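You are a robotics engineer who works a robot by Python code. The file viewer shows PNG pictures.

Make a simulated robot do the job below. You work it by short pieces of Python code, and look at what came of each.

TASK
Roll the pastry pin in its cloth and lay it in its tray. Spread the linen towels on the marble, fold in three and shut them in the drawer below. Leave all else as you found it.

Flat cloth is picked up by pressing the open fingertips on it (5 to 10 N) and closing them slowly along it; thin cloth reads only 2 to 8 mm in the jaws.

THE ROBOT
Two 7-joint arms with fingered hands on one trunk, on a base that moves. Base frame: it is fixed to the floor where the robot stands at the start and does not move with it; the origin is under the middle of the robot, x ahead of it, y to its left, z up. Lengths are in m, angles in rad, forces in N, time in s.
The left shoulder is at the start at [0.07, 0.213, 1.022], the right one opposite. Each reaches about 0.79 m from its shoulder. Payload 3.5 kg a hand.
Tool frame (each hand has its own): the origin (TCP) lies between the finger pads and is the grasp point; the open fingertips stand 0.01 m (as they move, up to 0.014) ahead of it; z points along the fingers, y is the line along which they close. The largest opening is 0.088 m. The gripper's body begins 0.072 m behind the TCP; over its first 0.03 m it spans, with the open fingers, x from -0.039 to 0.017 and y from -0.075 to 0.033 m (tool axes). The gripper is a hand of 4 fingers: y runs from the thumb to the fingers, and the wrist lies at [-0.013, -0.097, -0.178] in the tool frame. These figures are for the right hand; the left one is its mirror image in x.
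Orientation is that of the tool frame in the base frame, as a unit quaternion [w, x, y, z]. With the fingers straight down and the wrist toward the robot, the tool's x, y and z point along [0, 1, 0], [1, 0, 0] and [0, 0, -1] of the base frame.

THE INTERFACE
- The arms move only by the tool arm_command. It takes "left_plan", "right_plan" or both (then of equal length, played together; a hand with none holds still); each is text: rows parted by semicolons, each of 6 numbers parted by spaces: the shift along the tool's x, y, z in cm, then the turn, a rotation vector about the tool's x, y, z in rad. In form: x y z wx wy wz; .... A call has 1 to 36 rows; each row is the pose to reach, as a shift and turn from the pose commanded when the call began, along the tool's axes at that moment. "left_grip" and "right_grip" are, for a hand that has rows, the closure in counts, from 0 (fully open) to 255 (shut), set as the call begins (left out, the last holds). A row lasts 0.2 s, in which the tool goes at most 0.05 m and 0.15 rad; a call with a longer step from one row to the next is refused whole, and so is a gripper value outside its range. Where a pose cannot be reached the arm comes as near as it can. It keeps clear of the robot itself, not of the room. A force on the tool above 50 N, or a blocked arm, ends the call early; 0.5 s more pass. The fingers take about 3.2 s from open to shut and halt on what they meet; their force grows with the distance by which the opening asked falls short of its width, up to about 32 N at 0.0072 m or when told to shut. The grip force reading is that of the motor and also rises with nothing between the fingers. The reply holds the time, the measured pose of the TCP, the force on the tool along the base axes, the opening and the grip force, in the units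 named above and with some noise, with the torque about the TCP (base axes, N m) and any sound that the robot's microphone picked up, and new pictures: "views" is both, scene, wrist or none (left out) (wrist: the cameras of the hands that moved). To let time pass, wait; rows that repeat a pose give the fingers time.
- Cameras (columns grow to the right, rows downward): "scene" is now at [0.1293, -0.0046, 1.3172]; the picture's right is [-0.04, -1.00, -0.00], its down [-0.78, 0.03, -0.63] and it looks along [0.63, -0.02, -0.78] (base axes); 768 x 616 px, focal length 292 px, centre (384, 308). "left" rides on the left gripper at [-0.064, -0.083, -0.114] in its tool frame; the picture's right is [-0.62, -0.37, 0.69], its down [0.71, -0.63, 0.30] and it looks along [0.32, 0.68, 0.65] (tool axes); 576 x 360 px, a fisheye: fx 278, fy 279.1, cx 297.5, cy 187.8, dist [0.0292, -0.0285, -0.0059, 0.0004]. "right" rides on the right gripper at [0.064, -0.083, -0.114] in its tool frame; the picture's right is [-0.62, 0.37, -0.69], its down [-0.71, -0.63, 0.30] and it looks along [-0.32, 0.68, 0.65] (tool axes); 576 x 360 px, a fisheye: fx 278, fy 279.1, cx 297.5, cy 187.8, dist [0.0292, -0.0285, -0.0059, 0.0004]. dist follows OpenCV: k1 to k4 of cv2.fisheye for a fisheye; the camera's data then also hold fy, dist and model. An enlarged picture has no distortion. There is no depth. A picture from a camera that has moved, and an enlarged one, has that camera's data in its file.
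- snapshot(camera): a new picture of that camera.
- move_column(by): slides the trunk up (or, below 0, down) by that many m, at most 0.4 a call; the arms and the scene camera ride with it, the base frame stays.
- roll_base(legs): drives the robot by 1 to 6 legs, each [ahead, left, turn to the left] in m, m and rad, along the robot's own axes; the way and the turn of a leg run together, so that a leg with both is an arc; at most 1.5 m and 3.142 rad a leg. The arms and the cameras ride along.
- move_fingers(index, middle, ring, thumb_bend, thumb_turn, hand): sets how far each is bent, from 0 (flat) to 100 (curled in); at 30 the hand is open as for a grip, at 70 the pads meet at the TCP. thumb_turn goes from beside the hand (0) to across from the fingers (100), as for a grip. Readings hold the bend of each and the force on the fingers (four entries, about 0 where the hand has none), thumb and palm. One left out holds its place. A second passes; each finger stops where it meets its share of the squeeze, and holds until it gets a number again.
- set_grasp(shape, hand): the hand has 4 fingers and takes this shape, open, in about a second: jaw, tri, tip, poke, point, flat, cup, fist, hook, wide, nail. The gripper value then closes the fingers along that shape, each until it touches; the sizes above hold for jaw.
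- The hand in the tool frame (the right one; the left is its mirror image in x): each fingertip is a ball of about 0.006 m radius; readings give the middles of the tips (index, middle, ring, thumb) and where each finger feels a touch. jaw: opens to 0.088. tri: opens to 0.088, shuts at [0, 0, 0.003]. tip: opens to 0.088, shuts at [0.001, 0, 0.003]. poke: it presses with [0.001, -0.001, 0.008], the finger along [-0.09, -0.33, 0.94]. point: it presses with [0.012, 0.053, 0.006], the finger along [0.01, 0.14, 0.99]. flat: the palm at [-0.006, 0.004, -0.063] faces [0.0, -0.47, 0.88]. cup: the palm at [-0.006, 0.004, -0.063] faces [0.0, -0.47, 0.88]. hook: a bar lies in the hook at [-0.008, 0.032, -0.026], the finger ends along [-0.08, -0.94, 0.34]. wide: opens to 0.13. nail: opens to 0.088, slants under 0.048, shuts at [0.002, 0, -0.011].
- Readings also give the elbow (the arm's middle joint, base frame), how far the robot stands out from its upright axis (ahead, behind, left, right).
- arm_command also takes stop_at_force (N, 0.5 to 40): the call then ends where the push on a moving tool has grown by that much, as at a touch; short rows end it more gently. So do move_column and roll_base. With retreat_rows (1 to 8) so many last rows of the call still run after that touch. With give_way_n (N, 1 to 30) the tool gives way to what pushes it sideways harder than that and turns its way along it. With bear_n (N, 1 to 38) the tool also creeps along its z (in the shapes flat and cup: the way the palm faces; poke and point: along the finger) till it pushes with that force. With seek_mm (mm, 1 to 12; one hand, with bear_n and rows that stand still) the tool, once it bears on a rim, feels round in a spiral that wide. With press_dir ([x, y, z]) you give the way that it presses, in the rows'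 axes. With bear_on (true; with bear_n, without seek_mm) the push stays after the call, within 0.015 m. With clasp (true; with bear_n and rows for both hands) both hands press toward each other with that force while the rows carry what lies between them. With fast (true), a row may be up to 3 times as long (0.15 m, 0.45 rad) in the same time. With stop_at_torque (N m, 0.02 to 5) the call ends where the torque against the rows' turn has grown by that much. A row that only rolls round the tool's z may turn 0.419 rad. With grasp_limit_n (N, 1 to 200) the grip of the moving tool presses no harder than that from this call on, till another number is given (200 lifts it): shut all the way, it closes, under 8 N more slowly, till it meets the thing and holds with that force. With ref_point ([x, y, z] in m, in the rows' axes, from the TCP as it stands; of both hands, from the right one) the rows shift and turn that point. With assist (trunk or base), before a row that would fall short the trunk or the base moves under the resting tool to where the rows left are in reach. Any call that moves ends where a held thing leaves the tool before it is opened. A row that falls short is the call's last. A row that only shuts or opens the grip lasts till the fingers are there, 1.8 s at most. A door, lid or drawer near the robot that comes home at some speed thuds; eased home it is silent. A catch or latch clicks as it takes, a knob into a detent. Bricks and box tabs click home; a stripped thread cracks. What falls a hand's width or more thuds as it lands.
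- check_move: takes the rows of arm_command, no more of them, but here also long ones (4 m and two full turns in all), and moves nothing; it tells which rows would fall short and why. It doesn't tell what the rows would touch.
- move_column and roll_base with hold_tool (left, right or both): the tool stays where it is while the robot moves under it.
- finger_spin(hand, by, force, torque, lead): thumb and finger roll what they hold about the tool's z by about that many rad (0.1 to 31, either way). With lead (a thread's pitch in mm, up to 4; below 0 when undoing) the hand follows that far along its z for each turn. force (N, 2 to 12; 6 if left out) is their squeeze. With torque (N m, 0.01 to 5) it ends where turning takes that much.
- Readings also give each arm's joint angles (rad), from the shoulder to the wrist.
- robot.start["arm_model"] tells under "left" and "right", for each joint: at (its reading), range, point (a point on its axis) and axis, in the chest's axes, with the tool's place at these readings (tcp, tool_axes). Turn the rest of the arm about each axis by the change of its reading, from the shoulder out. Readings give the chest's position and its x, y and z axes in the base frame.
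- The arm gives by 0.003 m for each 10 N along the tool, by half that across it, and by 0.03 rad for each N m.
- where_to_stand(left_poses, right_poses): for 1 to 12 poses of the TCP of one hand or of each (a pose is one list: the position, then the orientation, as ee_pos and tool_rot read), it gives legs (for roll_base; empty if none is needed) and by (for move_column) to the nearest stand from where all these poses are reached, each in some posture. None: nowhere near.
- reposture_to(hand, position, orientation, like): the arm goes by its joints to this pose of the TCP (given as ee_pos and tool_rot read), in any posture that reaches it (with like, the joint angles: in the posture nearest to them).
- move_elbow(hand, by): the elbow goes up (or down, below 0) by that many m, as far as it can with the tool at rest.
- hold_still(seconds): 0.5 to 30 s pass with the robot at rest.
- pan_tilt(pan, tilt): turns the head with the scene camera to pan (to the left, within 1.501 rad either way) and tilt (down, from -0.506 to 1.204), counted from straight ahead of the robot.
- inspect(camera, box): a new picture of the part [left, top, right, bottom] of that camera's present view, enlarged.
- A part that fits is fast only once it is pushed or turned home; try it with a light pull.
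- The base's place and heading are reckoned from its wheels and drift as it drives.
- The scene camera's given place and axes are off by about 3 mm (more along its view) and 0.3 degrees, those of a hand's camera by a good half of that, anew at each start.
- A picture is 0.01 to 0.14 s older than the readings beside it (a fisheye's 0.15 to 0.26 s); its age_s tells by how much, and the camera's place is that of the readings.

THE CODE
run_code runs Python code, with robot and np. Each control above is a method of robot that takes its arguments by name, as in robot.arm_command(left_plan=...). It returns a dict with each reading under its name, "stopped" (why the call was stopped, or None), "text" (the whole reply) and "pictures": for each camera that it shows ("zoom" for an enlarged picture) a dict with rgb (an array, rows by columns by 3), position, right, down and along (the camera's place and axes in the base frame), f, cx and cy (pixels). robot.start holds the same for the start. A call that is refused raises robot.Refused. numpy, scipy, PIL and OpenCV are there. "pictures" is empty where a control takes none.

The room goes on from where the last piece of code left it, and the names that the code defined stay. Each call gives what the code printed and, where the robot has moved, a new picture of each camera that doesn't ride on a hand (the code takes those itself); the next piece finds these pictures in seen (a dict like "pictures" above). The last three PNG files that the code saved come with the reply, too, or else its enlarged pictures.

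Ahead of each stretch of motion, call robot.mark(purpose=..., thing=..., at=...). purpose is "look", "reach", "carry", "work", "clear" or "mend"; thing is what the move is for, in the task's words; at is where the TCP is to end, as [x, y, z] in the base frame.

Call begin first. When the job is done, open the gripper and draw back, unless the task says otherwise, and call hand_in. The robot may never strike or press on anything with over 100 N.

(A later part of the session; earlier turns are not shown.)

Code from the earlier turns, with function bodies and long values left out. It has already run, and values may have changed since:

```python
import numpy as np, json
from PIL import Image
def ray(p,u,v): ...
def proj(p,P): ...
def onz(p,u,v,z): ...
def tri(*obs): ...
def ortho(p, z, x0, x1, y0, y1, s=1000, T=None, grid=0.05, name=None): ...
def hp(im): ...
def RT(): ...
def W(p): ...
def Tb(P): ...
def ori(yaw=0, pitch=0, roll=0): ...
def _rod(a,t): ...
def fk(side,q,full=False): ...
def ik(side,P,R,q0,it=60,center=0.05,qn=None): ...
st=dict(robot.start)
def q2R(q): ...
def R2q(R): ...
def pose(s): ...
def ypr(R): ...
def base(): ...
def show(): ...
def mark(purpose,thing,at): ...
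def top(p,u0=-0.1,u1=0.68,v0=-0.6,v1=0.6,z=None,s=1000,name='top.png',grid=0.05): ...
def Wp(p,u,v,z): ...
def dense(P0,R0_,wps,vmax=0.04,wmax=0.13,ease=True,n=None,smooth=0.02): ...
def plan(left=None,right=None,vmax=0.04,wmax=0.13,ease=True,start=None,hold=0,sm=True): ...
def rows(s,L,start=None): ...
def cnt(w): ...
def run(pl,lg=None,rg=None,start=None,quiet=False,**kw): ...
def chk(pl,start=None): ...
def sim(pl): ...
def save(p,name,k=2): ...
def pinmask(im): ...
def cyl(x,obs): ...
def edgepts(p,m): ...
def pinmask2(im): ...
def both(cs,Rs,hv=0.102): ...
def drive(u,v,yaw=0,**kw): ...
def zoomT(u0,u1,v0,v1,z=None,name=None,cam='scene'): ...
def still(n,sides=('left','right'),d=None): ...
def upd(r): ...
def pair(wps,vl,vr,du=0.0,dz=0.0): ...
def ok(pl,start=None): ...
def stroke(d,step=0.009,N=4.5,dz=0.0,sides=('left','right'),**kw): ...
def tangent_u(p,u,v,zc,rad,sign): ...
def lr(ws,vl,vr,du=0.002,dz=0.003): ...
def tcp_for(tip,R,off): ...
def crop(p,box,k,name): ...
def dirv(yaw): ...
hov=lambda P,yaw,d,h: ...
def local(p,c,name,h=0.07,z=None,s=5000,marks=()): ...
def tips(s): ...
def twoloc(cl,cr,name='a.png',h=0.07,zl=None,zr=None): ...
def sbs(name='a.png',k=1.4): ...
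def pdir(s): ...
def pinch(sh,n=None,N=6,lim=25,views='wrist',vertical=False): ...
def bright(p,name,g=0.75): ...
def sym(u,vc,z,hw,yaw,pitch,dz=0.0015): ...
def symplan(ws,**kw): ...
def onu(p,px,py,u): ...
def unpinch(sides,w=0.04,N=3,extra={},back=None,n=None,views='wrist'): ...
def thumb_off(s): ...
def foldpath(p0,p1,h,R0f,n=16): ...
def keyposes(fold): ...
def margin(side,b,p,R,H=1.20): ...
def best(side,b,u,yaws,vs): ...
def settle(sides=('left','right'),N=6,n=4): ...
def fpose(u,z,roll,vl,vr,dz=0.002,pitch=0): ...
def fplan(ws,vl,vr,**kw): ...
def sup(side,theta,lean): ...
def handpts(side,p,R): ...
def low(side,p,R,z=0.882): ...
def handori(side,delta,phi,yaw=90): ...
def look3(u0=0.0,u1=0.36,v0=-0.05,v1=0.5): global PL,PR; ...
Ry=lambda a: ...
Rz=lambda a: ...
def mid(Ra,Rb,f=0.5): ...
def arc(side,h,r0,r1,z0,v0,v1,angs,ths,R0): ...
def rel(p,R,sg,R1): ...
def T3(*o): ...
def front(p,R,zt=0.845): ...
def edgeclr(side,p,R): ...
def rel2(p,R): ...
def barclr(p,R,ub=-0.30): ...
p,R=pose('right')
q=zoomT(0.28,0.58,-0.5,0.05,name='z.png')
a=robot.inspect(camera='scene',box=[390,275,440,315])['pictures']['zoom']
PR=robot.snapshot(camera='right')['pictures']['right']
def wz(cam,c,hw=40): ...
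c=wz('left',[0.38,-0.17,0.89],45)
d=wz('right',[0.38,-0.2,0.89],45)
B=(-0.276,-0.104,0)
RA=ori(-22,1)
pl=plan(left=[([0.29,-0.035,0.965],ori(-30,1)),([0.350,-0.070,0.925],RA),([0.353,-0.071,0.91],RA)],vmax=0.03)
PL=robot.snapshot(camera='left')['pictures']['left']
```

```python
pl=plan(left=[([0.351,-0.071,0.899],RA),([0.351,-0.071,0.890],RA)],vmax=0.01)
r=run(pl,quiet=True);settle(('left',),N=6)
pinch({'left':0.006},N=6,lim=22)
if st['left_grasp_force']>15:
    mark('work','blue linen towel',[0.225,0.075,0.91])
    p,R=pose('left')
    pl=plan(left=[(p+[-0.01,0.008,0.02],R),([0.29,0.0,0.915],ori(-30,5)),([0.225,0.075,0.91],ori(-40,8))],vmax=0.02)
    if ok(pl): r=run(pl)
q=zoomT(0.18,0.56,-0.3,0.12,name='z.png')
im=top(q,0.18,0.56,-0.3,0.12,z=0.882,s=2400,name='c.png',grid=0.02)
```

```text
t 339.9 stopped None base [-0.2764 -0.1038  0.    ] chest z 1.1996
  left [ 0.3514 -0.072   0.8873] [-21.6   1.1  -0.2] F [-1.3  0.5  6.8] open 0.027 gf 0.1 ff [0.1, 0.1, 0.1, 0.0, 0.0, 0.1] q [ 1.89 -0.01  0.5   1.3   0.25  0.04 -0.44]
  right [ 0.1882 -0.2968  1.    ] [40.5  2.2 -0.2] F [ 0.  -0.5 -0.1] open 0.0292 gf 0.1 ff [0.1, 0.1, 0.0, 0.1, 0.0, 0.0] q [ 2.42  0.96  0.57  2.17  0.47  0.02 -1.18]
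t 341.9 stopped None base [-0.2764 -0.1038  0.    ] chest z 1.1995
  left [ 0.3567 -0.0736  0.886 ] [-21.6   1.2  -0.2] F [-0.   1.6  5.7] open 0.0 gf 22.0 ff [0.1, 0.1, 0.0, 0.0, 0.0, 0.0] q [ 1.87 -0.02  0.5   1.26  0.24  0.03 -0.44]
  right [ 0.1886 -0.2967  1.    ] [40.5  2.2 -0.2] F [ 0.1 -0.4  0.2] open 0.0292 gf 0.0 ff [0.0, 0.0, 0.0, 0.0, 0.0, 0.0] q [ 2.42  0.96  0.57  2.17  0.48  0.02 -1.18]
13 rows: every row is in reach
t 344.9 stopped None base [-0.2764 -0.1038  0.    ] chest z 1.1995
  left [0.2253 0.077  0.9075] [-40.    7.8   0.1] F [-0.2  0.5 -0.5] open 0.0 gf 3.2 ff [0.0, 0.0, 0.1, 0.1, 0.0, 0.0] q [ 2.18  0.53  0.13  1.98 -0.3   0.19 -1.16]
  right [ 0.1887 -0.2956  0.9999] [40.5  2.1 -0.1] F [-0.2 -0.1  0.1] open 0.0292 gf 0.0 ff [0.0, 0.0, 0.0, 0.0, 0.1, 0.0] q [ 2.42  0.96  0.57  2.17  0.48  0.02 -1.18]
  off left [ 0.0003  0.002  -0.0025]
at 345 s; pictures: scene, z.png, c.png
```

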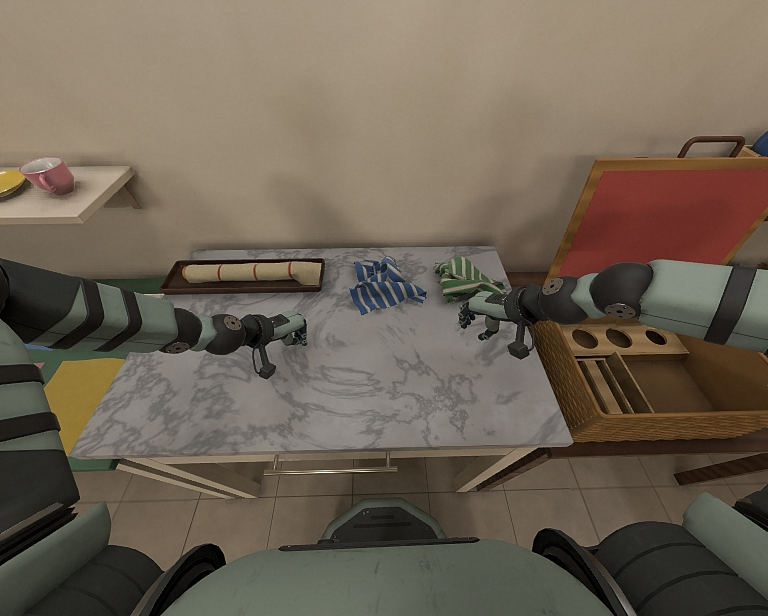

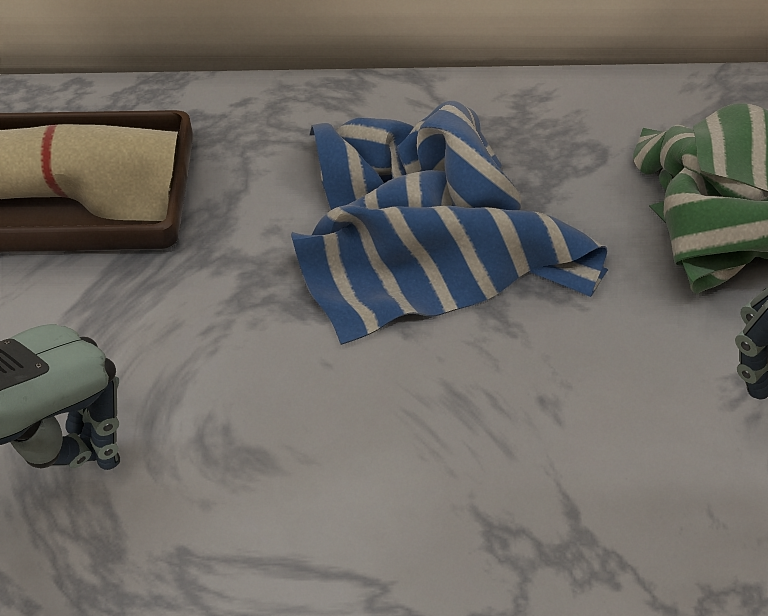

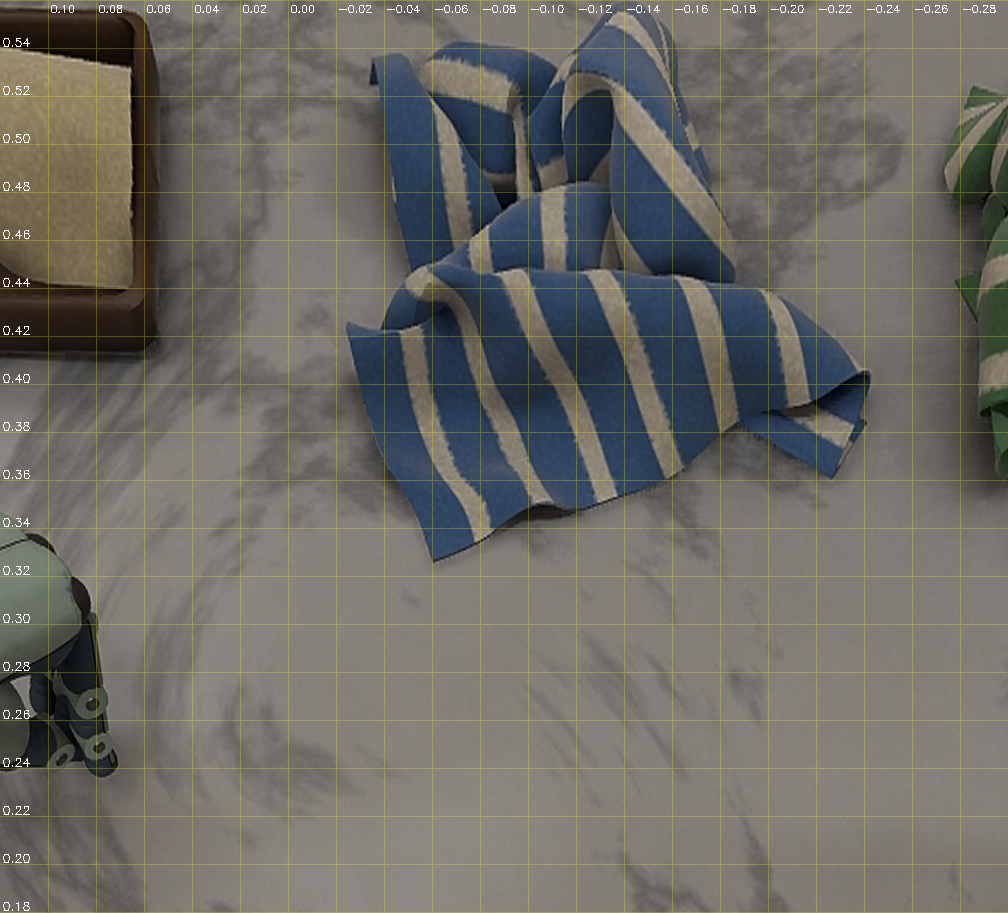

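```python
RA=ori(-55,1)
print(margin('left',B,[0.36,-0.0875,0.888],RA))
pl=plan(left=[([0.31,-0.03,0.93],ori(-50,2)),([0.356,-0.085,0.918],RA),([0.358,-0.086,0.906],RA)],vmax=0.025)
sim(pl)
mark('mend','blue linen towel',[0.36,-0.0875,0.888])
if ok(pl): r=run(pl,lg=0.039)
PL=robot.snapshot(camera='left')['pictures']['left']
local(PL,(0.36,-0.08),'a.png',0.06,0.879,s=6000,marks=tips('left'));print(tips('left'))
Image.fromarray(PL['rgb']).resize((1152,720)).save('w.png')
```

```text
(np.float64(0.4323305300161477), array([ 1.7523,  0.0309,  0.4745,  0.9947, -0.0748, -0.3864, -0.9513]))
left maxerr 0.0 minmargin 0.46 q end [ 1.79  0.06  0.56  1.04  0.01 -0.39 -1.01] elbow [0.0889 0.117  1.2401]
11 rows: every row is in reach
t 347.6 stopped None base [-0.2764 -0.1038  0.    ] chest z 1.1995
  left [ 0.3572 -0.0879  0.9061] [-55.4   1.1  -0.2] F [-0.3  0.3 -0.2] open 0.0398 gf 0.0 ff [0.1, 0.1, 0.1, 0.1, 0.0, 0.0] q [ 1.83  0.01  0.4   1.06 -0.15 -0.38 -0.87]
  right [ 0.1886 -0.2961  0.9998] [40.5  2.1 -0.1] F [ 0.1 -0.2  0.1] open 0.0292 gf 0.0 ff [0.0, 0.1, 0.1, 0.1, 0.0, 0.0] q [ 2.42  0.96  0.57  2.17  0.48  0.02 -1.18]
[[ 0.3671 -0.1114  0.9032]
 [ 0.3792 -0.1035  0.9042]
 [ 0.3907 -0.0968  0.9063]
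 [ 0.3423 -0.0672  0.9037]]
at 348 s; pictures: scene, a.png, w.png
```

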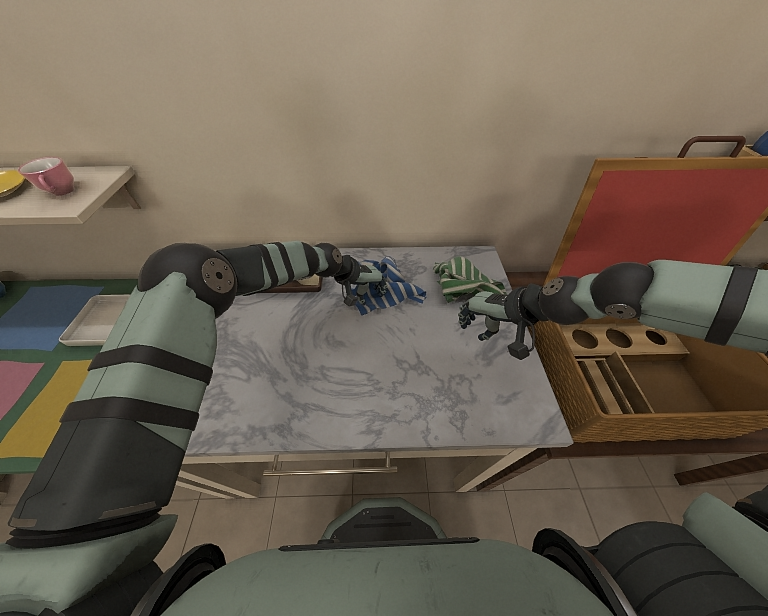

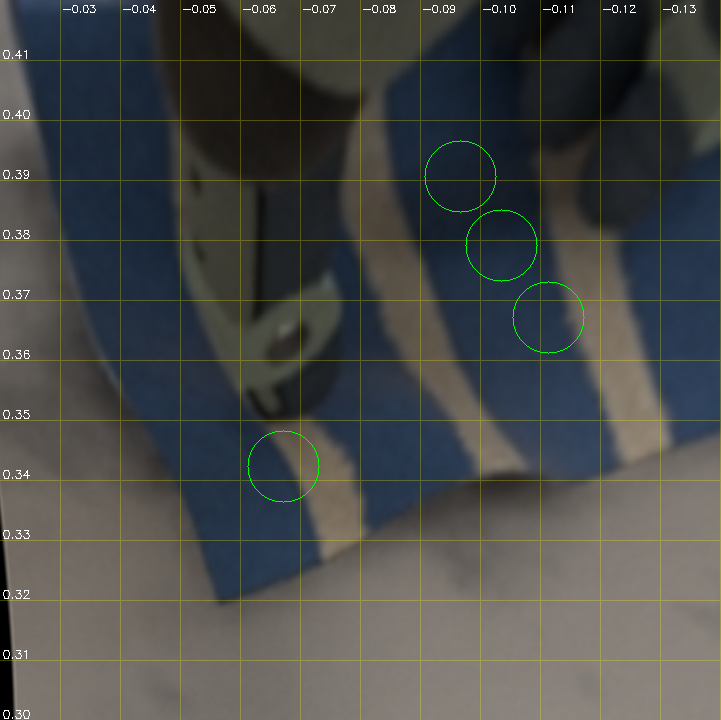

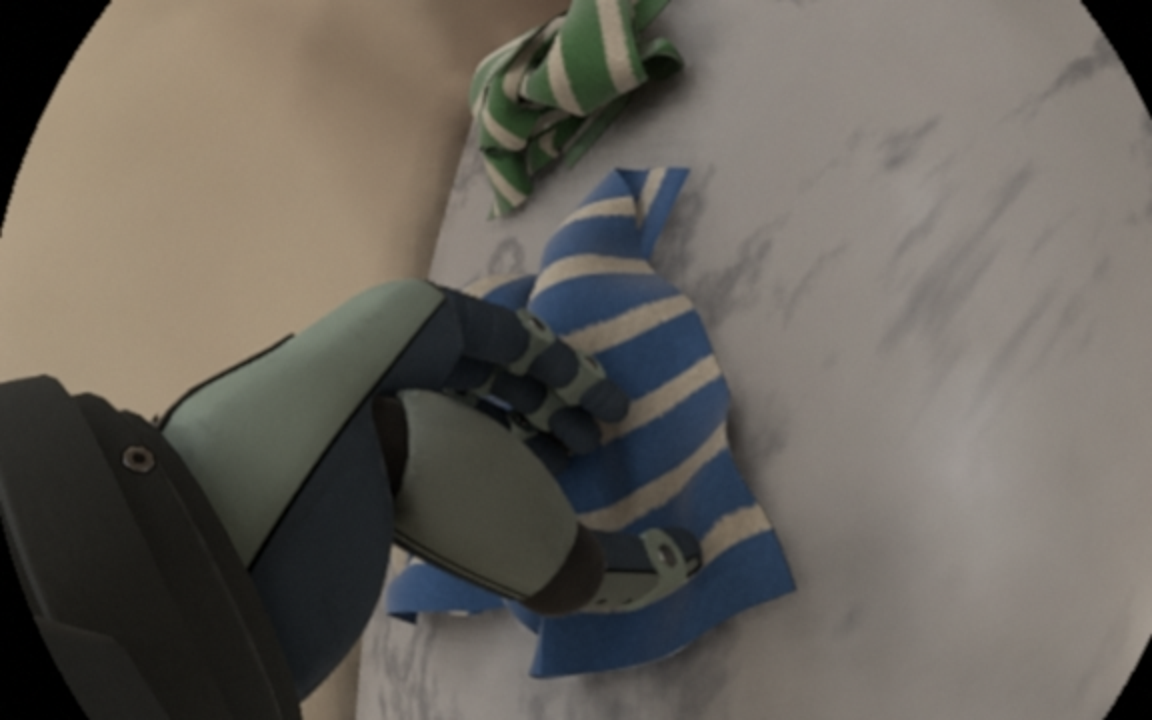

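```python
pl=plan(left=[([0.356,-0.085,0.897],RA),([0.356,-0.085,0.889],RA)],vmax=0.01)
r=run(pl,quiet=True);settle(('left',),N=6,n=3)
pinch({'left':0.018},N=6,lim=22)
PL=robot.snapshot(camera='left')['pictures']['left'];A1=PL['rgb']
p,R=pose('left')
r=run(plan(left=[(p+[-0.006,0.008,0.024],R)],vmax=0.008))
PL=robot.snapshot(camera='left')['pictures']['left']
Image.fromarray(np.hstack([A1,PL['rgb']])).resize((1728,540)).save('w.png')
```

```text
t 350.3 stopped None base [-0.2764 -0.1038  0.    ] chest z 1.1998
  left [ 0.3561 -0.0847  0.8863] [-54.8   0.8   0.3] F [-0.6  1.1  6.1] open 0.0398 gf 0.1 ff [0.0, 0.0, 0.0, 0.0, 0.1, 0.0] q [ 1.79  0.    0.39  1.04 -0.15 -0.35 -0.88]
  right [ 0.1884 -0.2965  1.0003] [40.5  2.2 -0.2] F [ 0.3 -0.4  0.2] open 0.0292 gf 0.1 ff [0.1, 0.0, 0.1, 0.0, 0.0, 0.0] q [ 2.42  0.96  0.57  2.17  0.48  0.02 -1.18]
t 352.8 stopped None base [-0.2764 -0.1038  0.    ] chest z 1.1996
  left [ 0.367  -0.0992  0.887 ] [-54.8   1.    0.3] F [-0.5  1.   6.3] open 0.0 gf 22.0 ff [0.0, 0.0, 0.1, 0.1, 0.1, 0.1] q [ 1.74 -0.04  0.4   0.92 -0.14 -0.4  -0.86]
  right [ 0.1885 -0.2965  1.0002] [40.5  2.2 -0.2] F [ 0.2 -0.4  0.2] open 0.0292 gf 0.1 ff [0.0, 0.1, 0.0, 0.1, 0.0, 0.0] q [ 2.42  0.96  0.57  2.17  0.48  0.02 -1.18]
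t 354.2 stopped None base [-0.2764 -0.1038  0.    ] chest z 1.1995
  left [ 0.3601 -0.091   0.9072] [-54.8   0.9   0.1] F [-0.4  0.5 -0.5] open 0.0 gf 22.1 ff [0.0, 0.0, 0.1, 0.0, 0.0, 0.0] q [ 1.83 -0.    0.4   1.05 -0.14 -0.38 -0.85]
  right [ 0.189  -0.2968  1.    ] [40.5  2.1 -0.1] F [-0.2 -0.3 -0.1] open 0.0292 gf 0.1 ff [0.0, 0.1, 0.0, 0.1, 0.0, 0.1] q [ 2.42  0.96  0.57  2.17  0.48  0.02 -1.18]
  off left [-0.0009  0.0003 -0.0038]
at 354 s; pictures: scene, w.png
```

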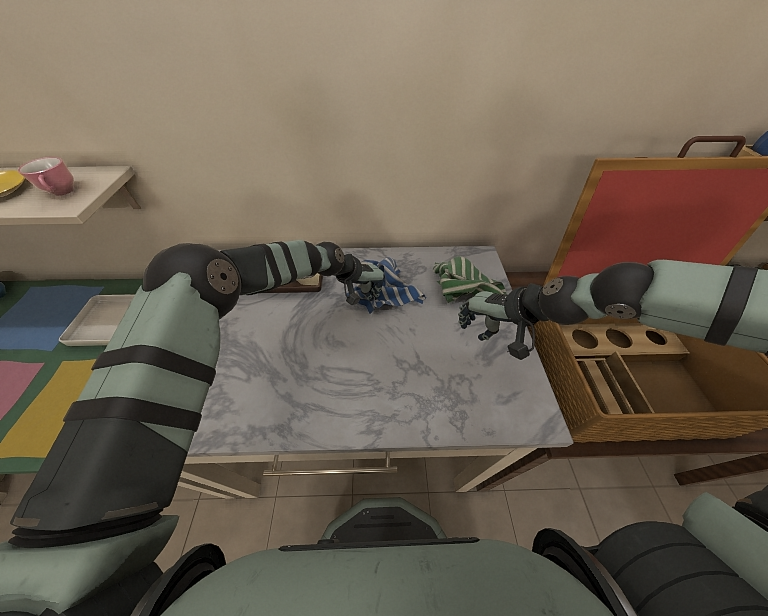

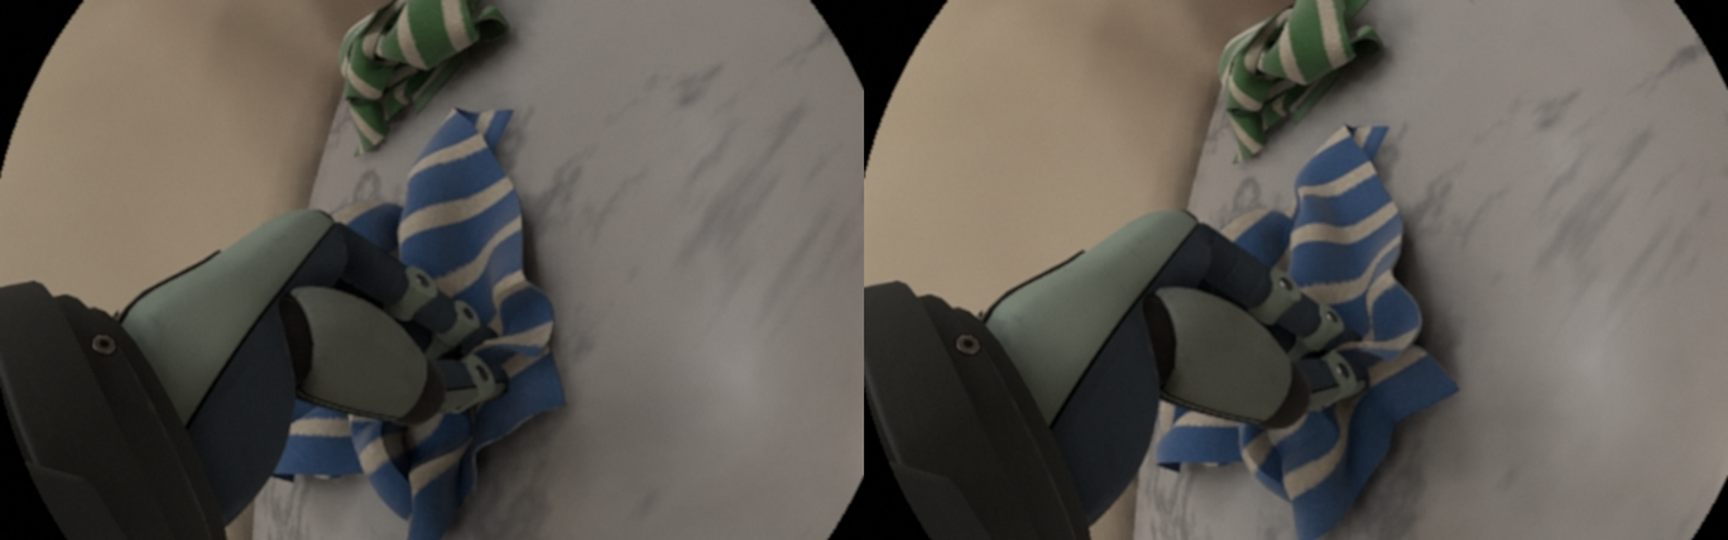

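```python
mark('work','blue linen towel',[0.25,0.055,0.915])
pl=plan(left=[([0.31,-0.02,0.918],ori(-57,3)),([0.25,0.055,0.912],ori(-60,5))],vmax=0.018)
if ok(pl): r=run(pl)
q=zoomT(0.18,0.56,-0.3,0.12,name='z.png')
im=top(q,0.18,0.56,-0.3,0.12,z=0.882,s=2400,name='c.png',grid=0.02)
```

```text
12 rows: every row is in reach
t 357.3 stopped None base [-0.2764 -0.1038  0.    ] chest z 1.1996
  left [0.2495 0.0552 0.9118] [-59.9   5.1   0. ] F [-0.3  0.3 -0.3] open 0.0 gf 22.0 ff [0.0, 0.0, 0.0, 0.0, 0.1, 0.1] q [ 2.12  0.4   0.13  1.72 -0.41 -0.19 -1.24]
  right [ 0.189  -0.296   0.9998] [40.5  2.1 -0.1] F [-0.3 -0.2  0.1] open 0.0292 gf 0.1 ff [0.1, 0.0, 0.1, 0.0, 0.0, 0.0] q [ 2.42  0.96  0.57  2.17  0.48  0.02 -1.18]
at 357 s; pictures: scene, z.png, c.png
```

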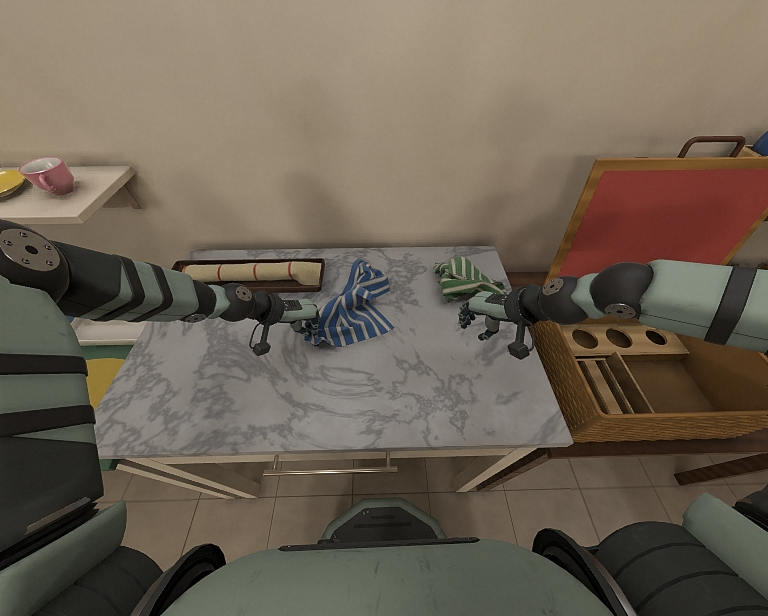

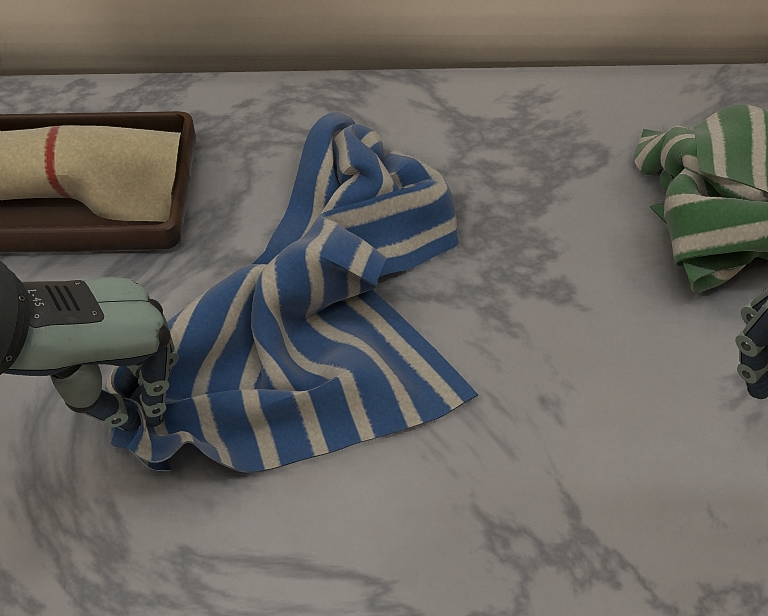

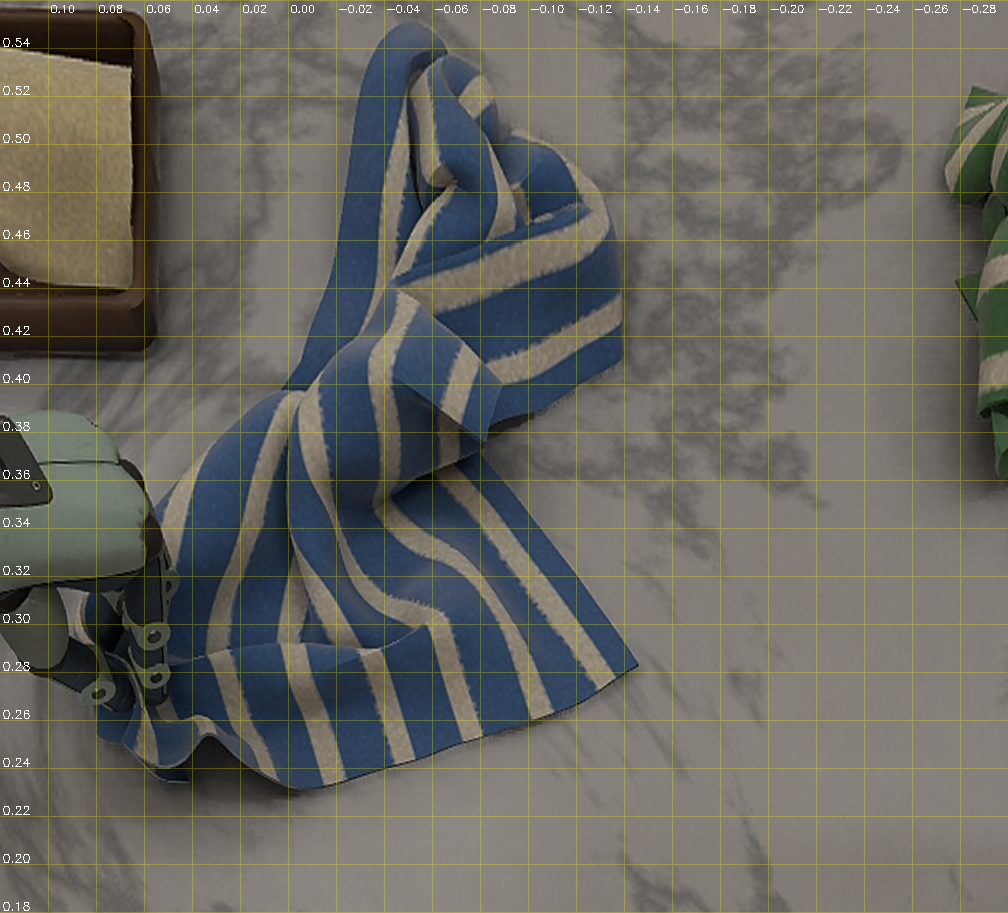

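```python
RB=ori(85,1)
pl=plan(right=[([0.26,-0.17,0.96],ori(68,1)),([0.290,-0.102,0.925],RB),([0.291,-0.100,0.911],RB)],vmax=0.03)
sim(pl)
mark('reach','blue linen towel',[0.292,-0.098,0.893])
if ok(pl): r=run(pl,rg=0.039)
PR=robot.snapshot(camera='right')['pictures']['right']
local(PR,(0.295,-0.10),'a.png',0.06,0.883,s=6000,marks=tips('right'));print(tips('right'))
```

```text
right maxerr 0.0 minmargin 0.4 q end [ 1.77  0.19  0.82  1.16  0.21 -0.61 -1.62] elbow [ 0.0893 -0.3481  1.2373]
10 rows: every row is in reach
t 360.0 stopped None base [-0.2764 -0.1038  0.    ] chest z 1.1994
  left [0.2501 0.0566 0.912 ] [-60.    5.2  -0.1] F [-0.1  0.3 -0.5] open 0.0 gf 22.4 ff [0.0, 0.0, 0.0, 0.0, 0.1, 0.1] q [ 2.12  0.4   0.13  1.72 -0.41 -0.19 -1.24]
  right [ 0.291  -0.0996  0.911 ] [84.9  0.9 -0.2] F [-0.  -0.3 -0.1] open 0.0372 gf 0.0 ff [0.0, 0.0, 0.0, 0.0, 0.0, 0.0] q [ 1.81  0.17  0.72  1.2   0.1  -0.6  -1.53]
[[ 0.2892 -0.0745  0.9087]
 [ 0.3029 -0.0759  0.9084]
 [ 0.3161 -0.0754  0.9114]
 [ 0.2874 -0.1255  0.9082]]
at 360 s; pictures: scene, a.png
```

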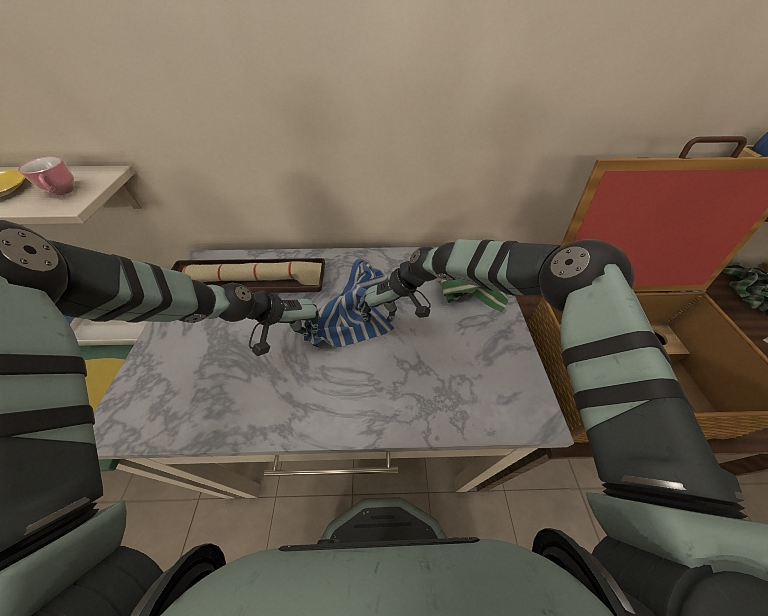

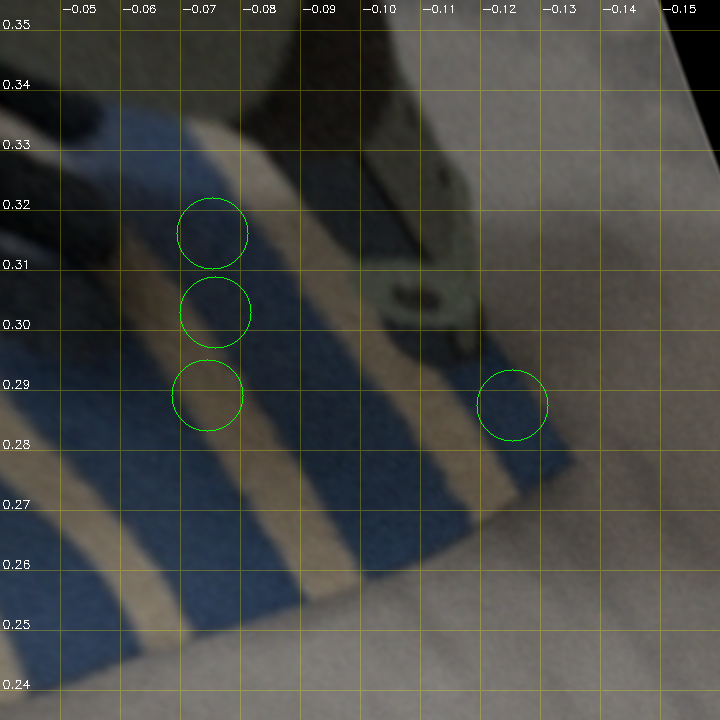

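```python
RB=ori(94,1)
pl=plan(right=[([0.281,-0.087,0.903],RB),([0.281,-0.087,0.895],RB)],vmax=0.01)
r=run(pl,quiet=True);settle(('right',),N=6,n=3)
pinch({'right':0.012},N=6,lim=22)
p,R=pose('right')
r=run(plan(right=[(p+[-0.004,-0.01,0.026],R)],vmax=0.008))
look3(0.18,0.56,-0.3,0.12)
```

```text
t 362.2 stopped None base [-0.2764 -0.1038  0.    ] chest z 1.1996
  left [0.2497 0.0565 0.9122] [-60.    5.2  -0.1] F [-0.2  0.3 -0.6] open 0.0 gf 22.1 ff [0.0, 0.1, 0.0, 0.0, 0.0, 0.1] q [ 2.12  0.4   0.13  1.72 -0.41 -0.19 -1.24]
  right [ 0.2813 -0.0872  0.894 ] [94.2  0.9 -0.1] F [-0.5 -0.7  5.2] open 0.0394 gf 0.0 ff [0.1, 0.1, 0.0, 0.0, 0.0, 0.1] q [ 1.75  0.1   0.69  1.09  0.04 -0.72 -1.62]
t 364.7 stopped None base [-0.2764 -0.1038  0.    ] chest z 1.1995
  left [0.2501 0.0566 0.9119] [-60.    5.2  -0.1] F [-0.2  0.4 -0.2] open 0.0 gf 22.3 ff [0.0, 0.0, 0.0, 0.0, 0.0, 0.0] q [ 2.12  0.4   0.13  1.72 -0.41 -0.19 -1.24]
  right [ 0.281  -0.075   0.8936] [94.2  1.   0.2] F [-0.7 -0.6  2.7] open 0.0 gf 22.3 ff [0.0, 0.1, 0.0, 0.0, 0.1, 0.0] q [ 1.74  0.08  0.7   1.07  0.05 -0.72 -1.6 ]
t 366.5 stopped None base [-0.2764 -0.1038  0.    ] chest z 1.1995
  left [0.25   0.0566 0.912 ] [-60.    5.2  -0.1] F [-0.1  0.5 -0.1] open 0.0 gf 21.7 ff [0.1, 0.0, 0.0, 0.0, 0.0, 0.0] q [ 2.12  0.4   0.13  1.72 -0.41 -0.19 -1.24]
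  right [ 0.2759 -0.0856  0.918 ] [94.   1.   0.2] F [-0.1 -0.1 -0.3] open 0.0 gf 2.8 ff [0.1, 0.0, 0.0, 0.1, 0.1, 0.1] q [ 1.82  0.12  0.7   1.17  0.05 -0.72 -1.59]
at 367 s; pictures: scene, z.png, w.png
```

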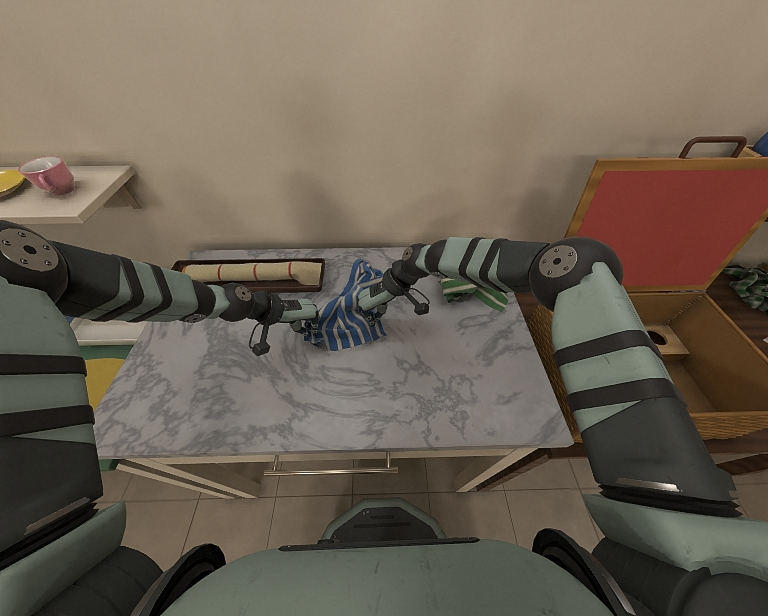

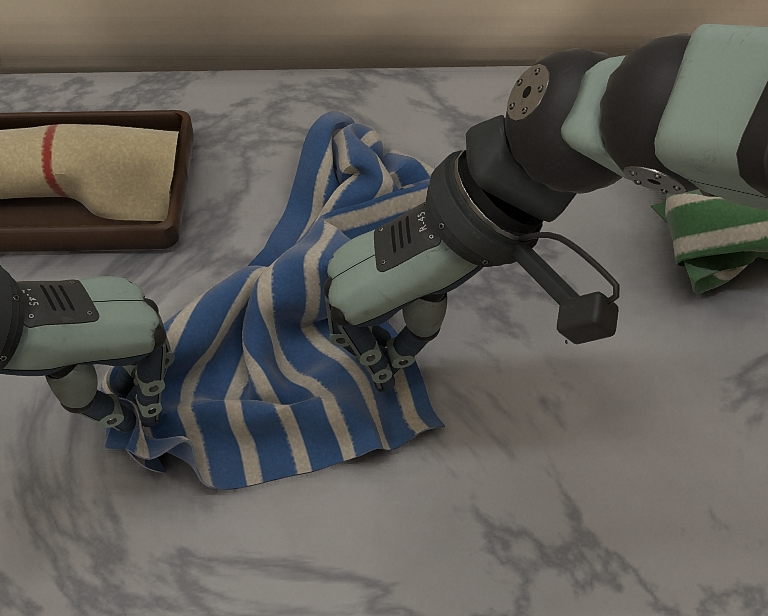

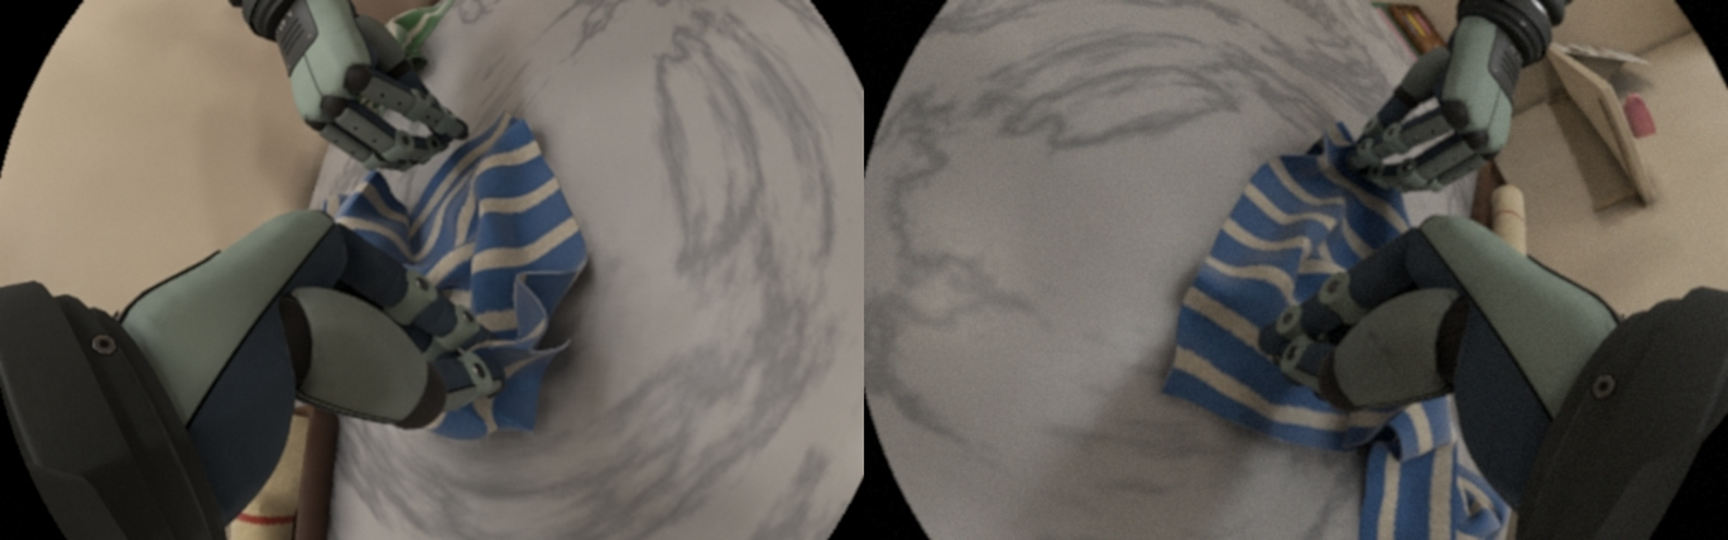

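```python
local(PR,(0.275,-0.085),'a.png',0.07,0.883,s=5000,marks=tips('right'))
q=zoomT(0.18,0.4,-0.2,0.1)
im=top(q,0.18,0.40,-0.2,0.1,z=0.882,s=3200,name='c.png',grid=0.02)
print(st['right_torque'],st['left_torque'],st['right_fingertips'])
```

```text
[0.02, 0.0, 0.02] [-0.07, 0.0, -0.01] [[0.0067, 0.0009, 0.0033], [-0.0096, -0.0005, 0.0019], [-0.0247, 0.0013, 0.0], [-0.0004, 0.0032, -0.0005]]
at 367 s; pictures: a.png, c.png
```

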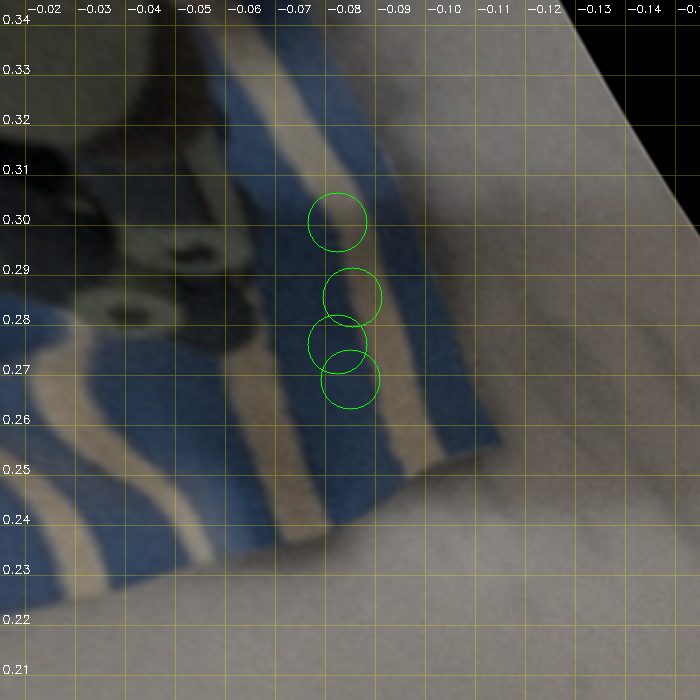

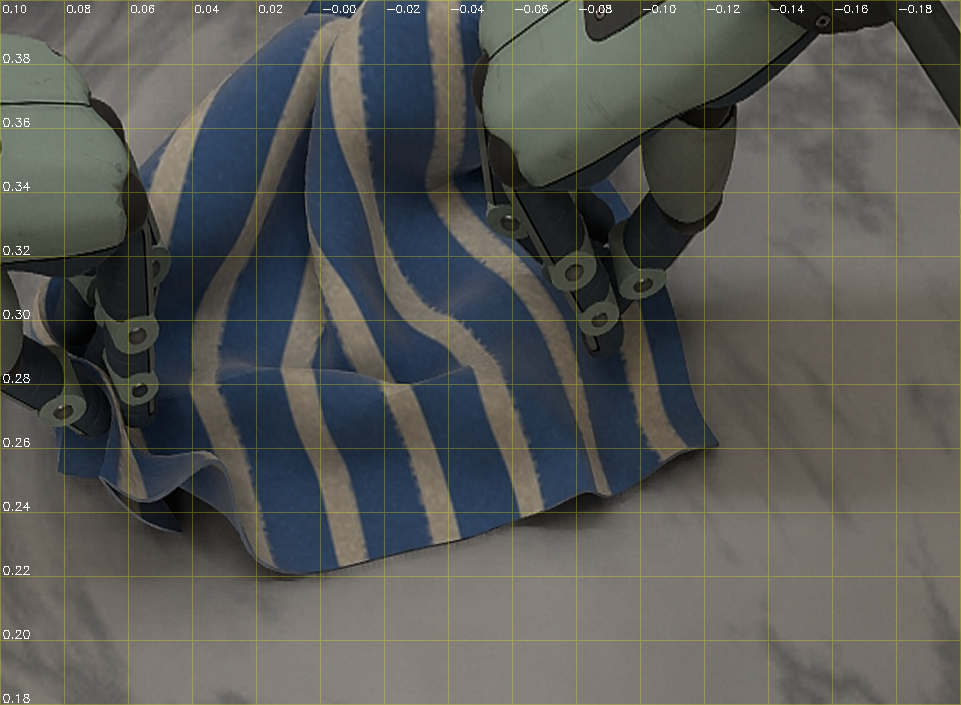

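```python
mark('mend','blue linen towel',[0.205,0.11,0.908])
pR,RR=pose('right')
pl=plan(left=[([0.205,0.11,0.908],ori(-62,15))],right=[(pR+[-0.025,0.015,0.006],RR)],vmax=0.009)
if ok(pl): r=run(pl,rg=0.04)
PR=robot.snapshot(camera='right')['pictures']['right']
local(PR,(0.245,-0.05),'a.png',0.08,0.883,s=4500,marks=tips('right'))
q=zoomT(0.15,0.4,-0.2,0.15,name='z.png')
print(tips('right'))
```

```text
10 rows: every row is in reach
t 369.7 stopped None base [-0.2764 -0.1038  0.    ] chest z 1.1991
  left [0.2054 0.1086 0.9075] [-62.2  14.7   0.1] F [-0.4  0.3 -0.5] open 0.0 gf 21.6 ff [0.0, 0.1, 0.0, 0.1, 0.0, 0.0] q [ 2.13  0.66 -0.    1.83 -0.59 -0.25 -1.52]
  right [ 0.2511 -0.0703  0.9241] [94.   0.9  0.2] F [ 0.1 -0.4  0. ] open 0.0399 gf 0.1 ff [0.1, 0.0, 0.0, 0.0, 0.0, 0.1] q [ 1.87  0.13  0.71  1.31  0.06 -0.62 -1.56]
[[ 0.2443 -0.0445  0.9208]
 [ 0.2588 -0.0435  0.921 ]
 [ 0.2719 -0.043   0.9231]
 [ 0.2532 -0.0983  0.9204]]
at 370 s; pictures: scene, a.png, z.png
```

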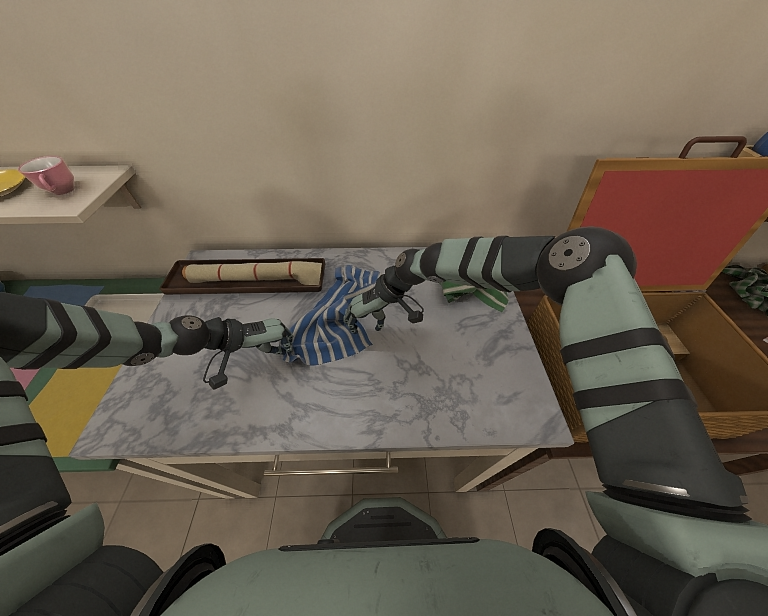

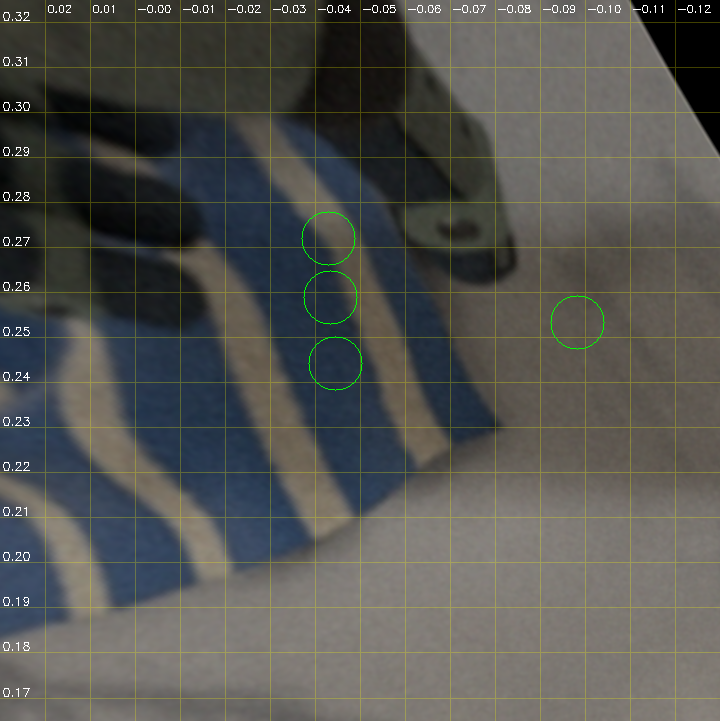

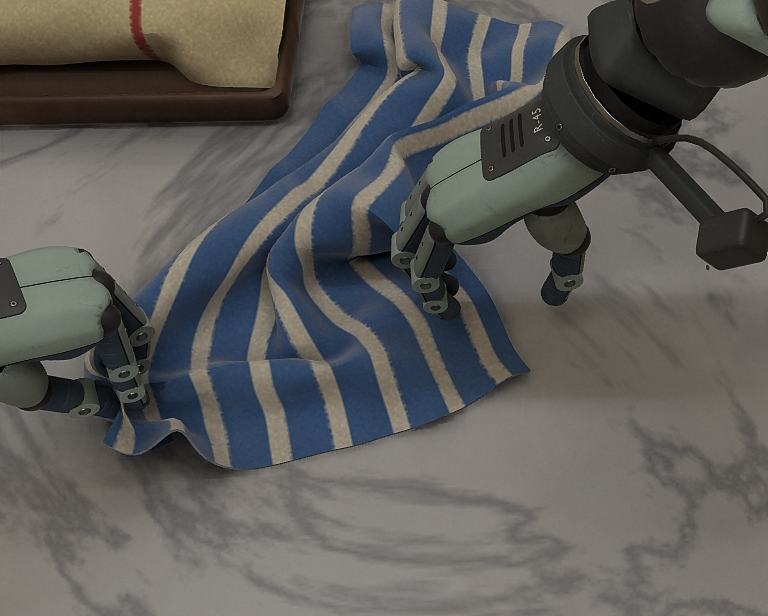

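```python
RB=ori(106,0)
pl=plan(right=[([0.232,-0.038,0.908],RB),([0.232,-0.038,0.900],RB)],vmax=0.014)
sim(pl)
def share(s,T0,F0):
    R=RT()@pose(s)[1];T=np.array(st[s+'_torque'])-T0;F=np.array(st[s+'_ft_force'])-F0
    tx=R[:,0]@T;ty=R[:,1]@T;fz=-(R[:,2]@F);fy=R[:,1]@F;hw=st[s+'_opening']/2+0.006
    d=-(tx+0.009*fy)/hw
    return dict(F=round(float(fz),1),fingers=round(float((fz+d)/2),1),thumb=round(float((fz-d)/2),1),ty=round(float(ty),3),fy=round(float(fy),1))
def zero(s): return np.array(st[s+'_torque']),np.array(st[s+'_ft_force'])
mark('mend','blue linen towel',[0.232,-0.038,0.893])
if ok(pl):
    r=run(pl,quiet=True);Z=zero('right');print(Z)
    settle(('right',),N=7,n=5);print(share('right',*Z),st['right_torque'],tips('right'))
```

```text
right maxerr 0.0 minmargin 0.41 q end [ 1.79  0.01  0.72  1.17  0.08 -0.74 -1.7 ] elbow [ 0.0904 -0.294   1.242 ]
5 rows: every row is in reach
(array([0.04, 0.01, 0.03]), array([ 0.1, -0.4,  0. ]))
t 373.2 stopped None base [-0.2764 -0.1038  0.    ] chest z 1.1992
  left [0.2053 0.1083 0.908 ] [-62.2  14.7   0.1] F [-0.5  0.4 -0.6] open 0.0 gf 21.8 ff [0.0, 0.0, 0.2, 0.1, 0.0, 0.1] q [ 2.13  0.66 -0.    1.82 -0.59 -0.25 -1.52]
  right [ 0.2324 -0.0373  0.8935] [106.   -0.   -0.5] F [-1.2 -0.8  8. ] open 0.0405 gf 0.0 ff [0.1, 0.0, 0.1, 0.0, 0.0, 0.0] q [ 1.79 -0.01  0.67  1.18  0.01 -0.72 -1.66]
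{'F': 8.0, 'fingers': 1.9, 'thumb': 6.1, 'ty': -0.038, 'fy': 0.0} [-0.07, -0.03, -0.02] [[ 0.2205 -0.0135  0.8898]
 [ 0.2351 -0.0087  0.8901]
 [ 0.2471 -0.0064  0.8924]
 [ 0.2394 -0.0625  0.8911]]
at 373 s; pictures: scene
```

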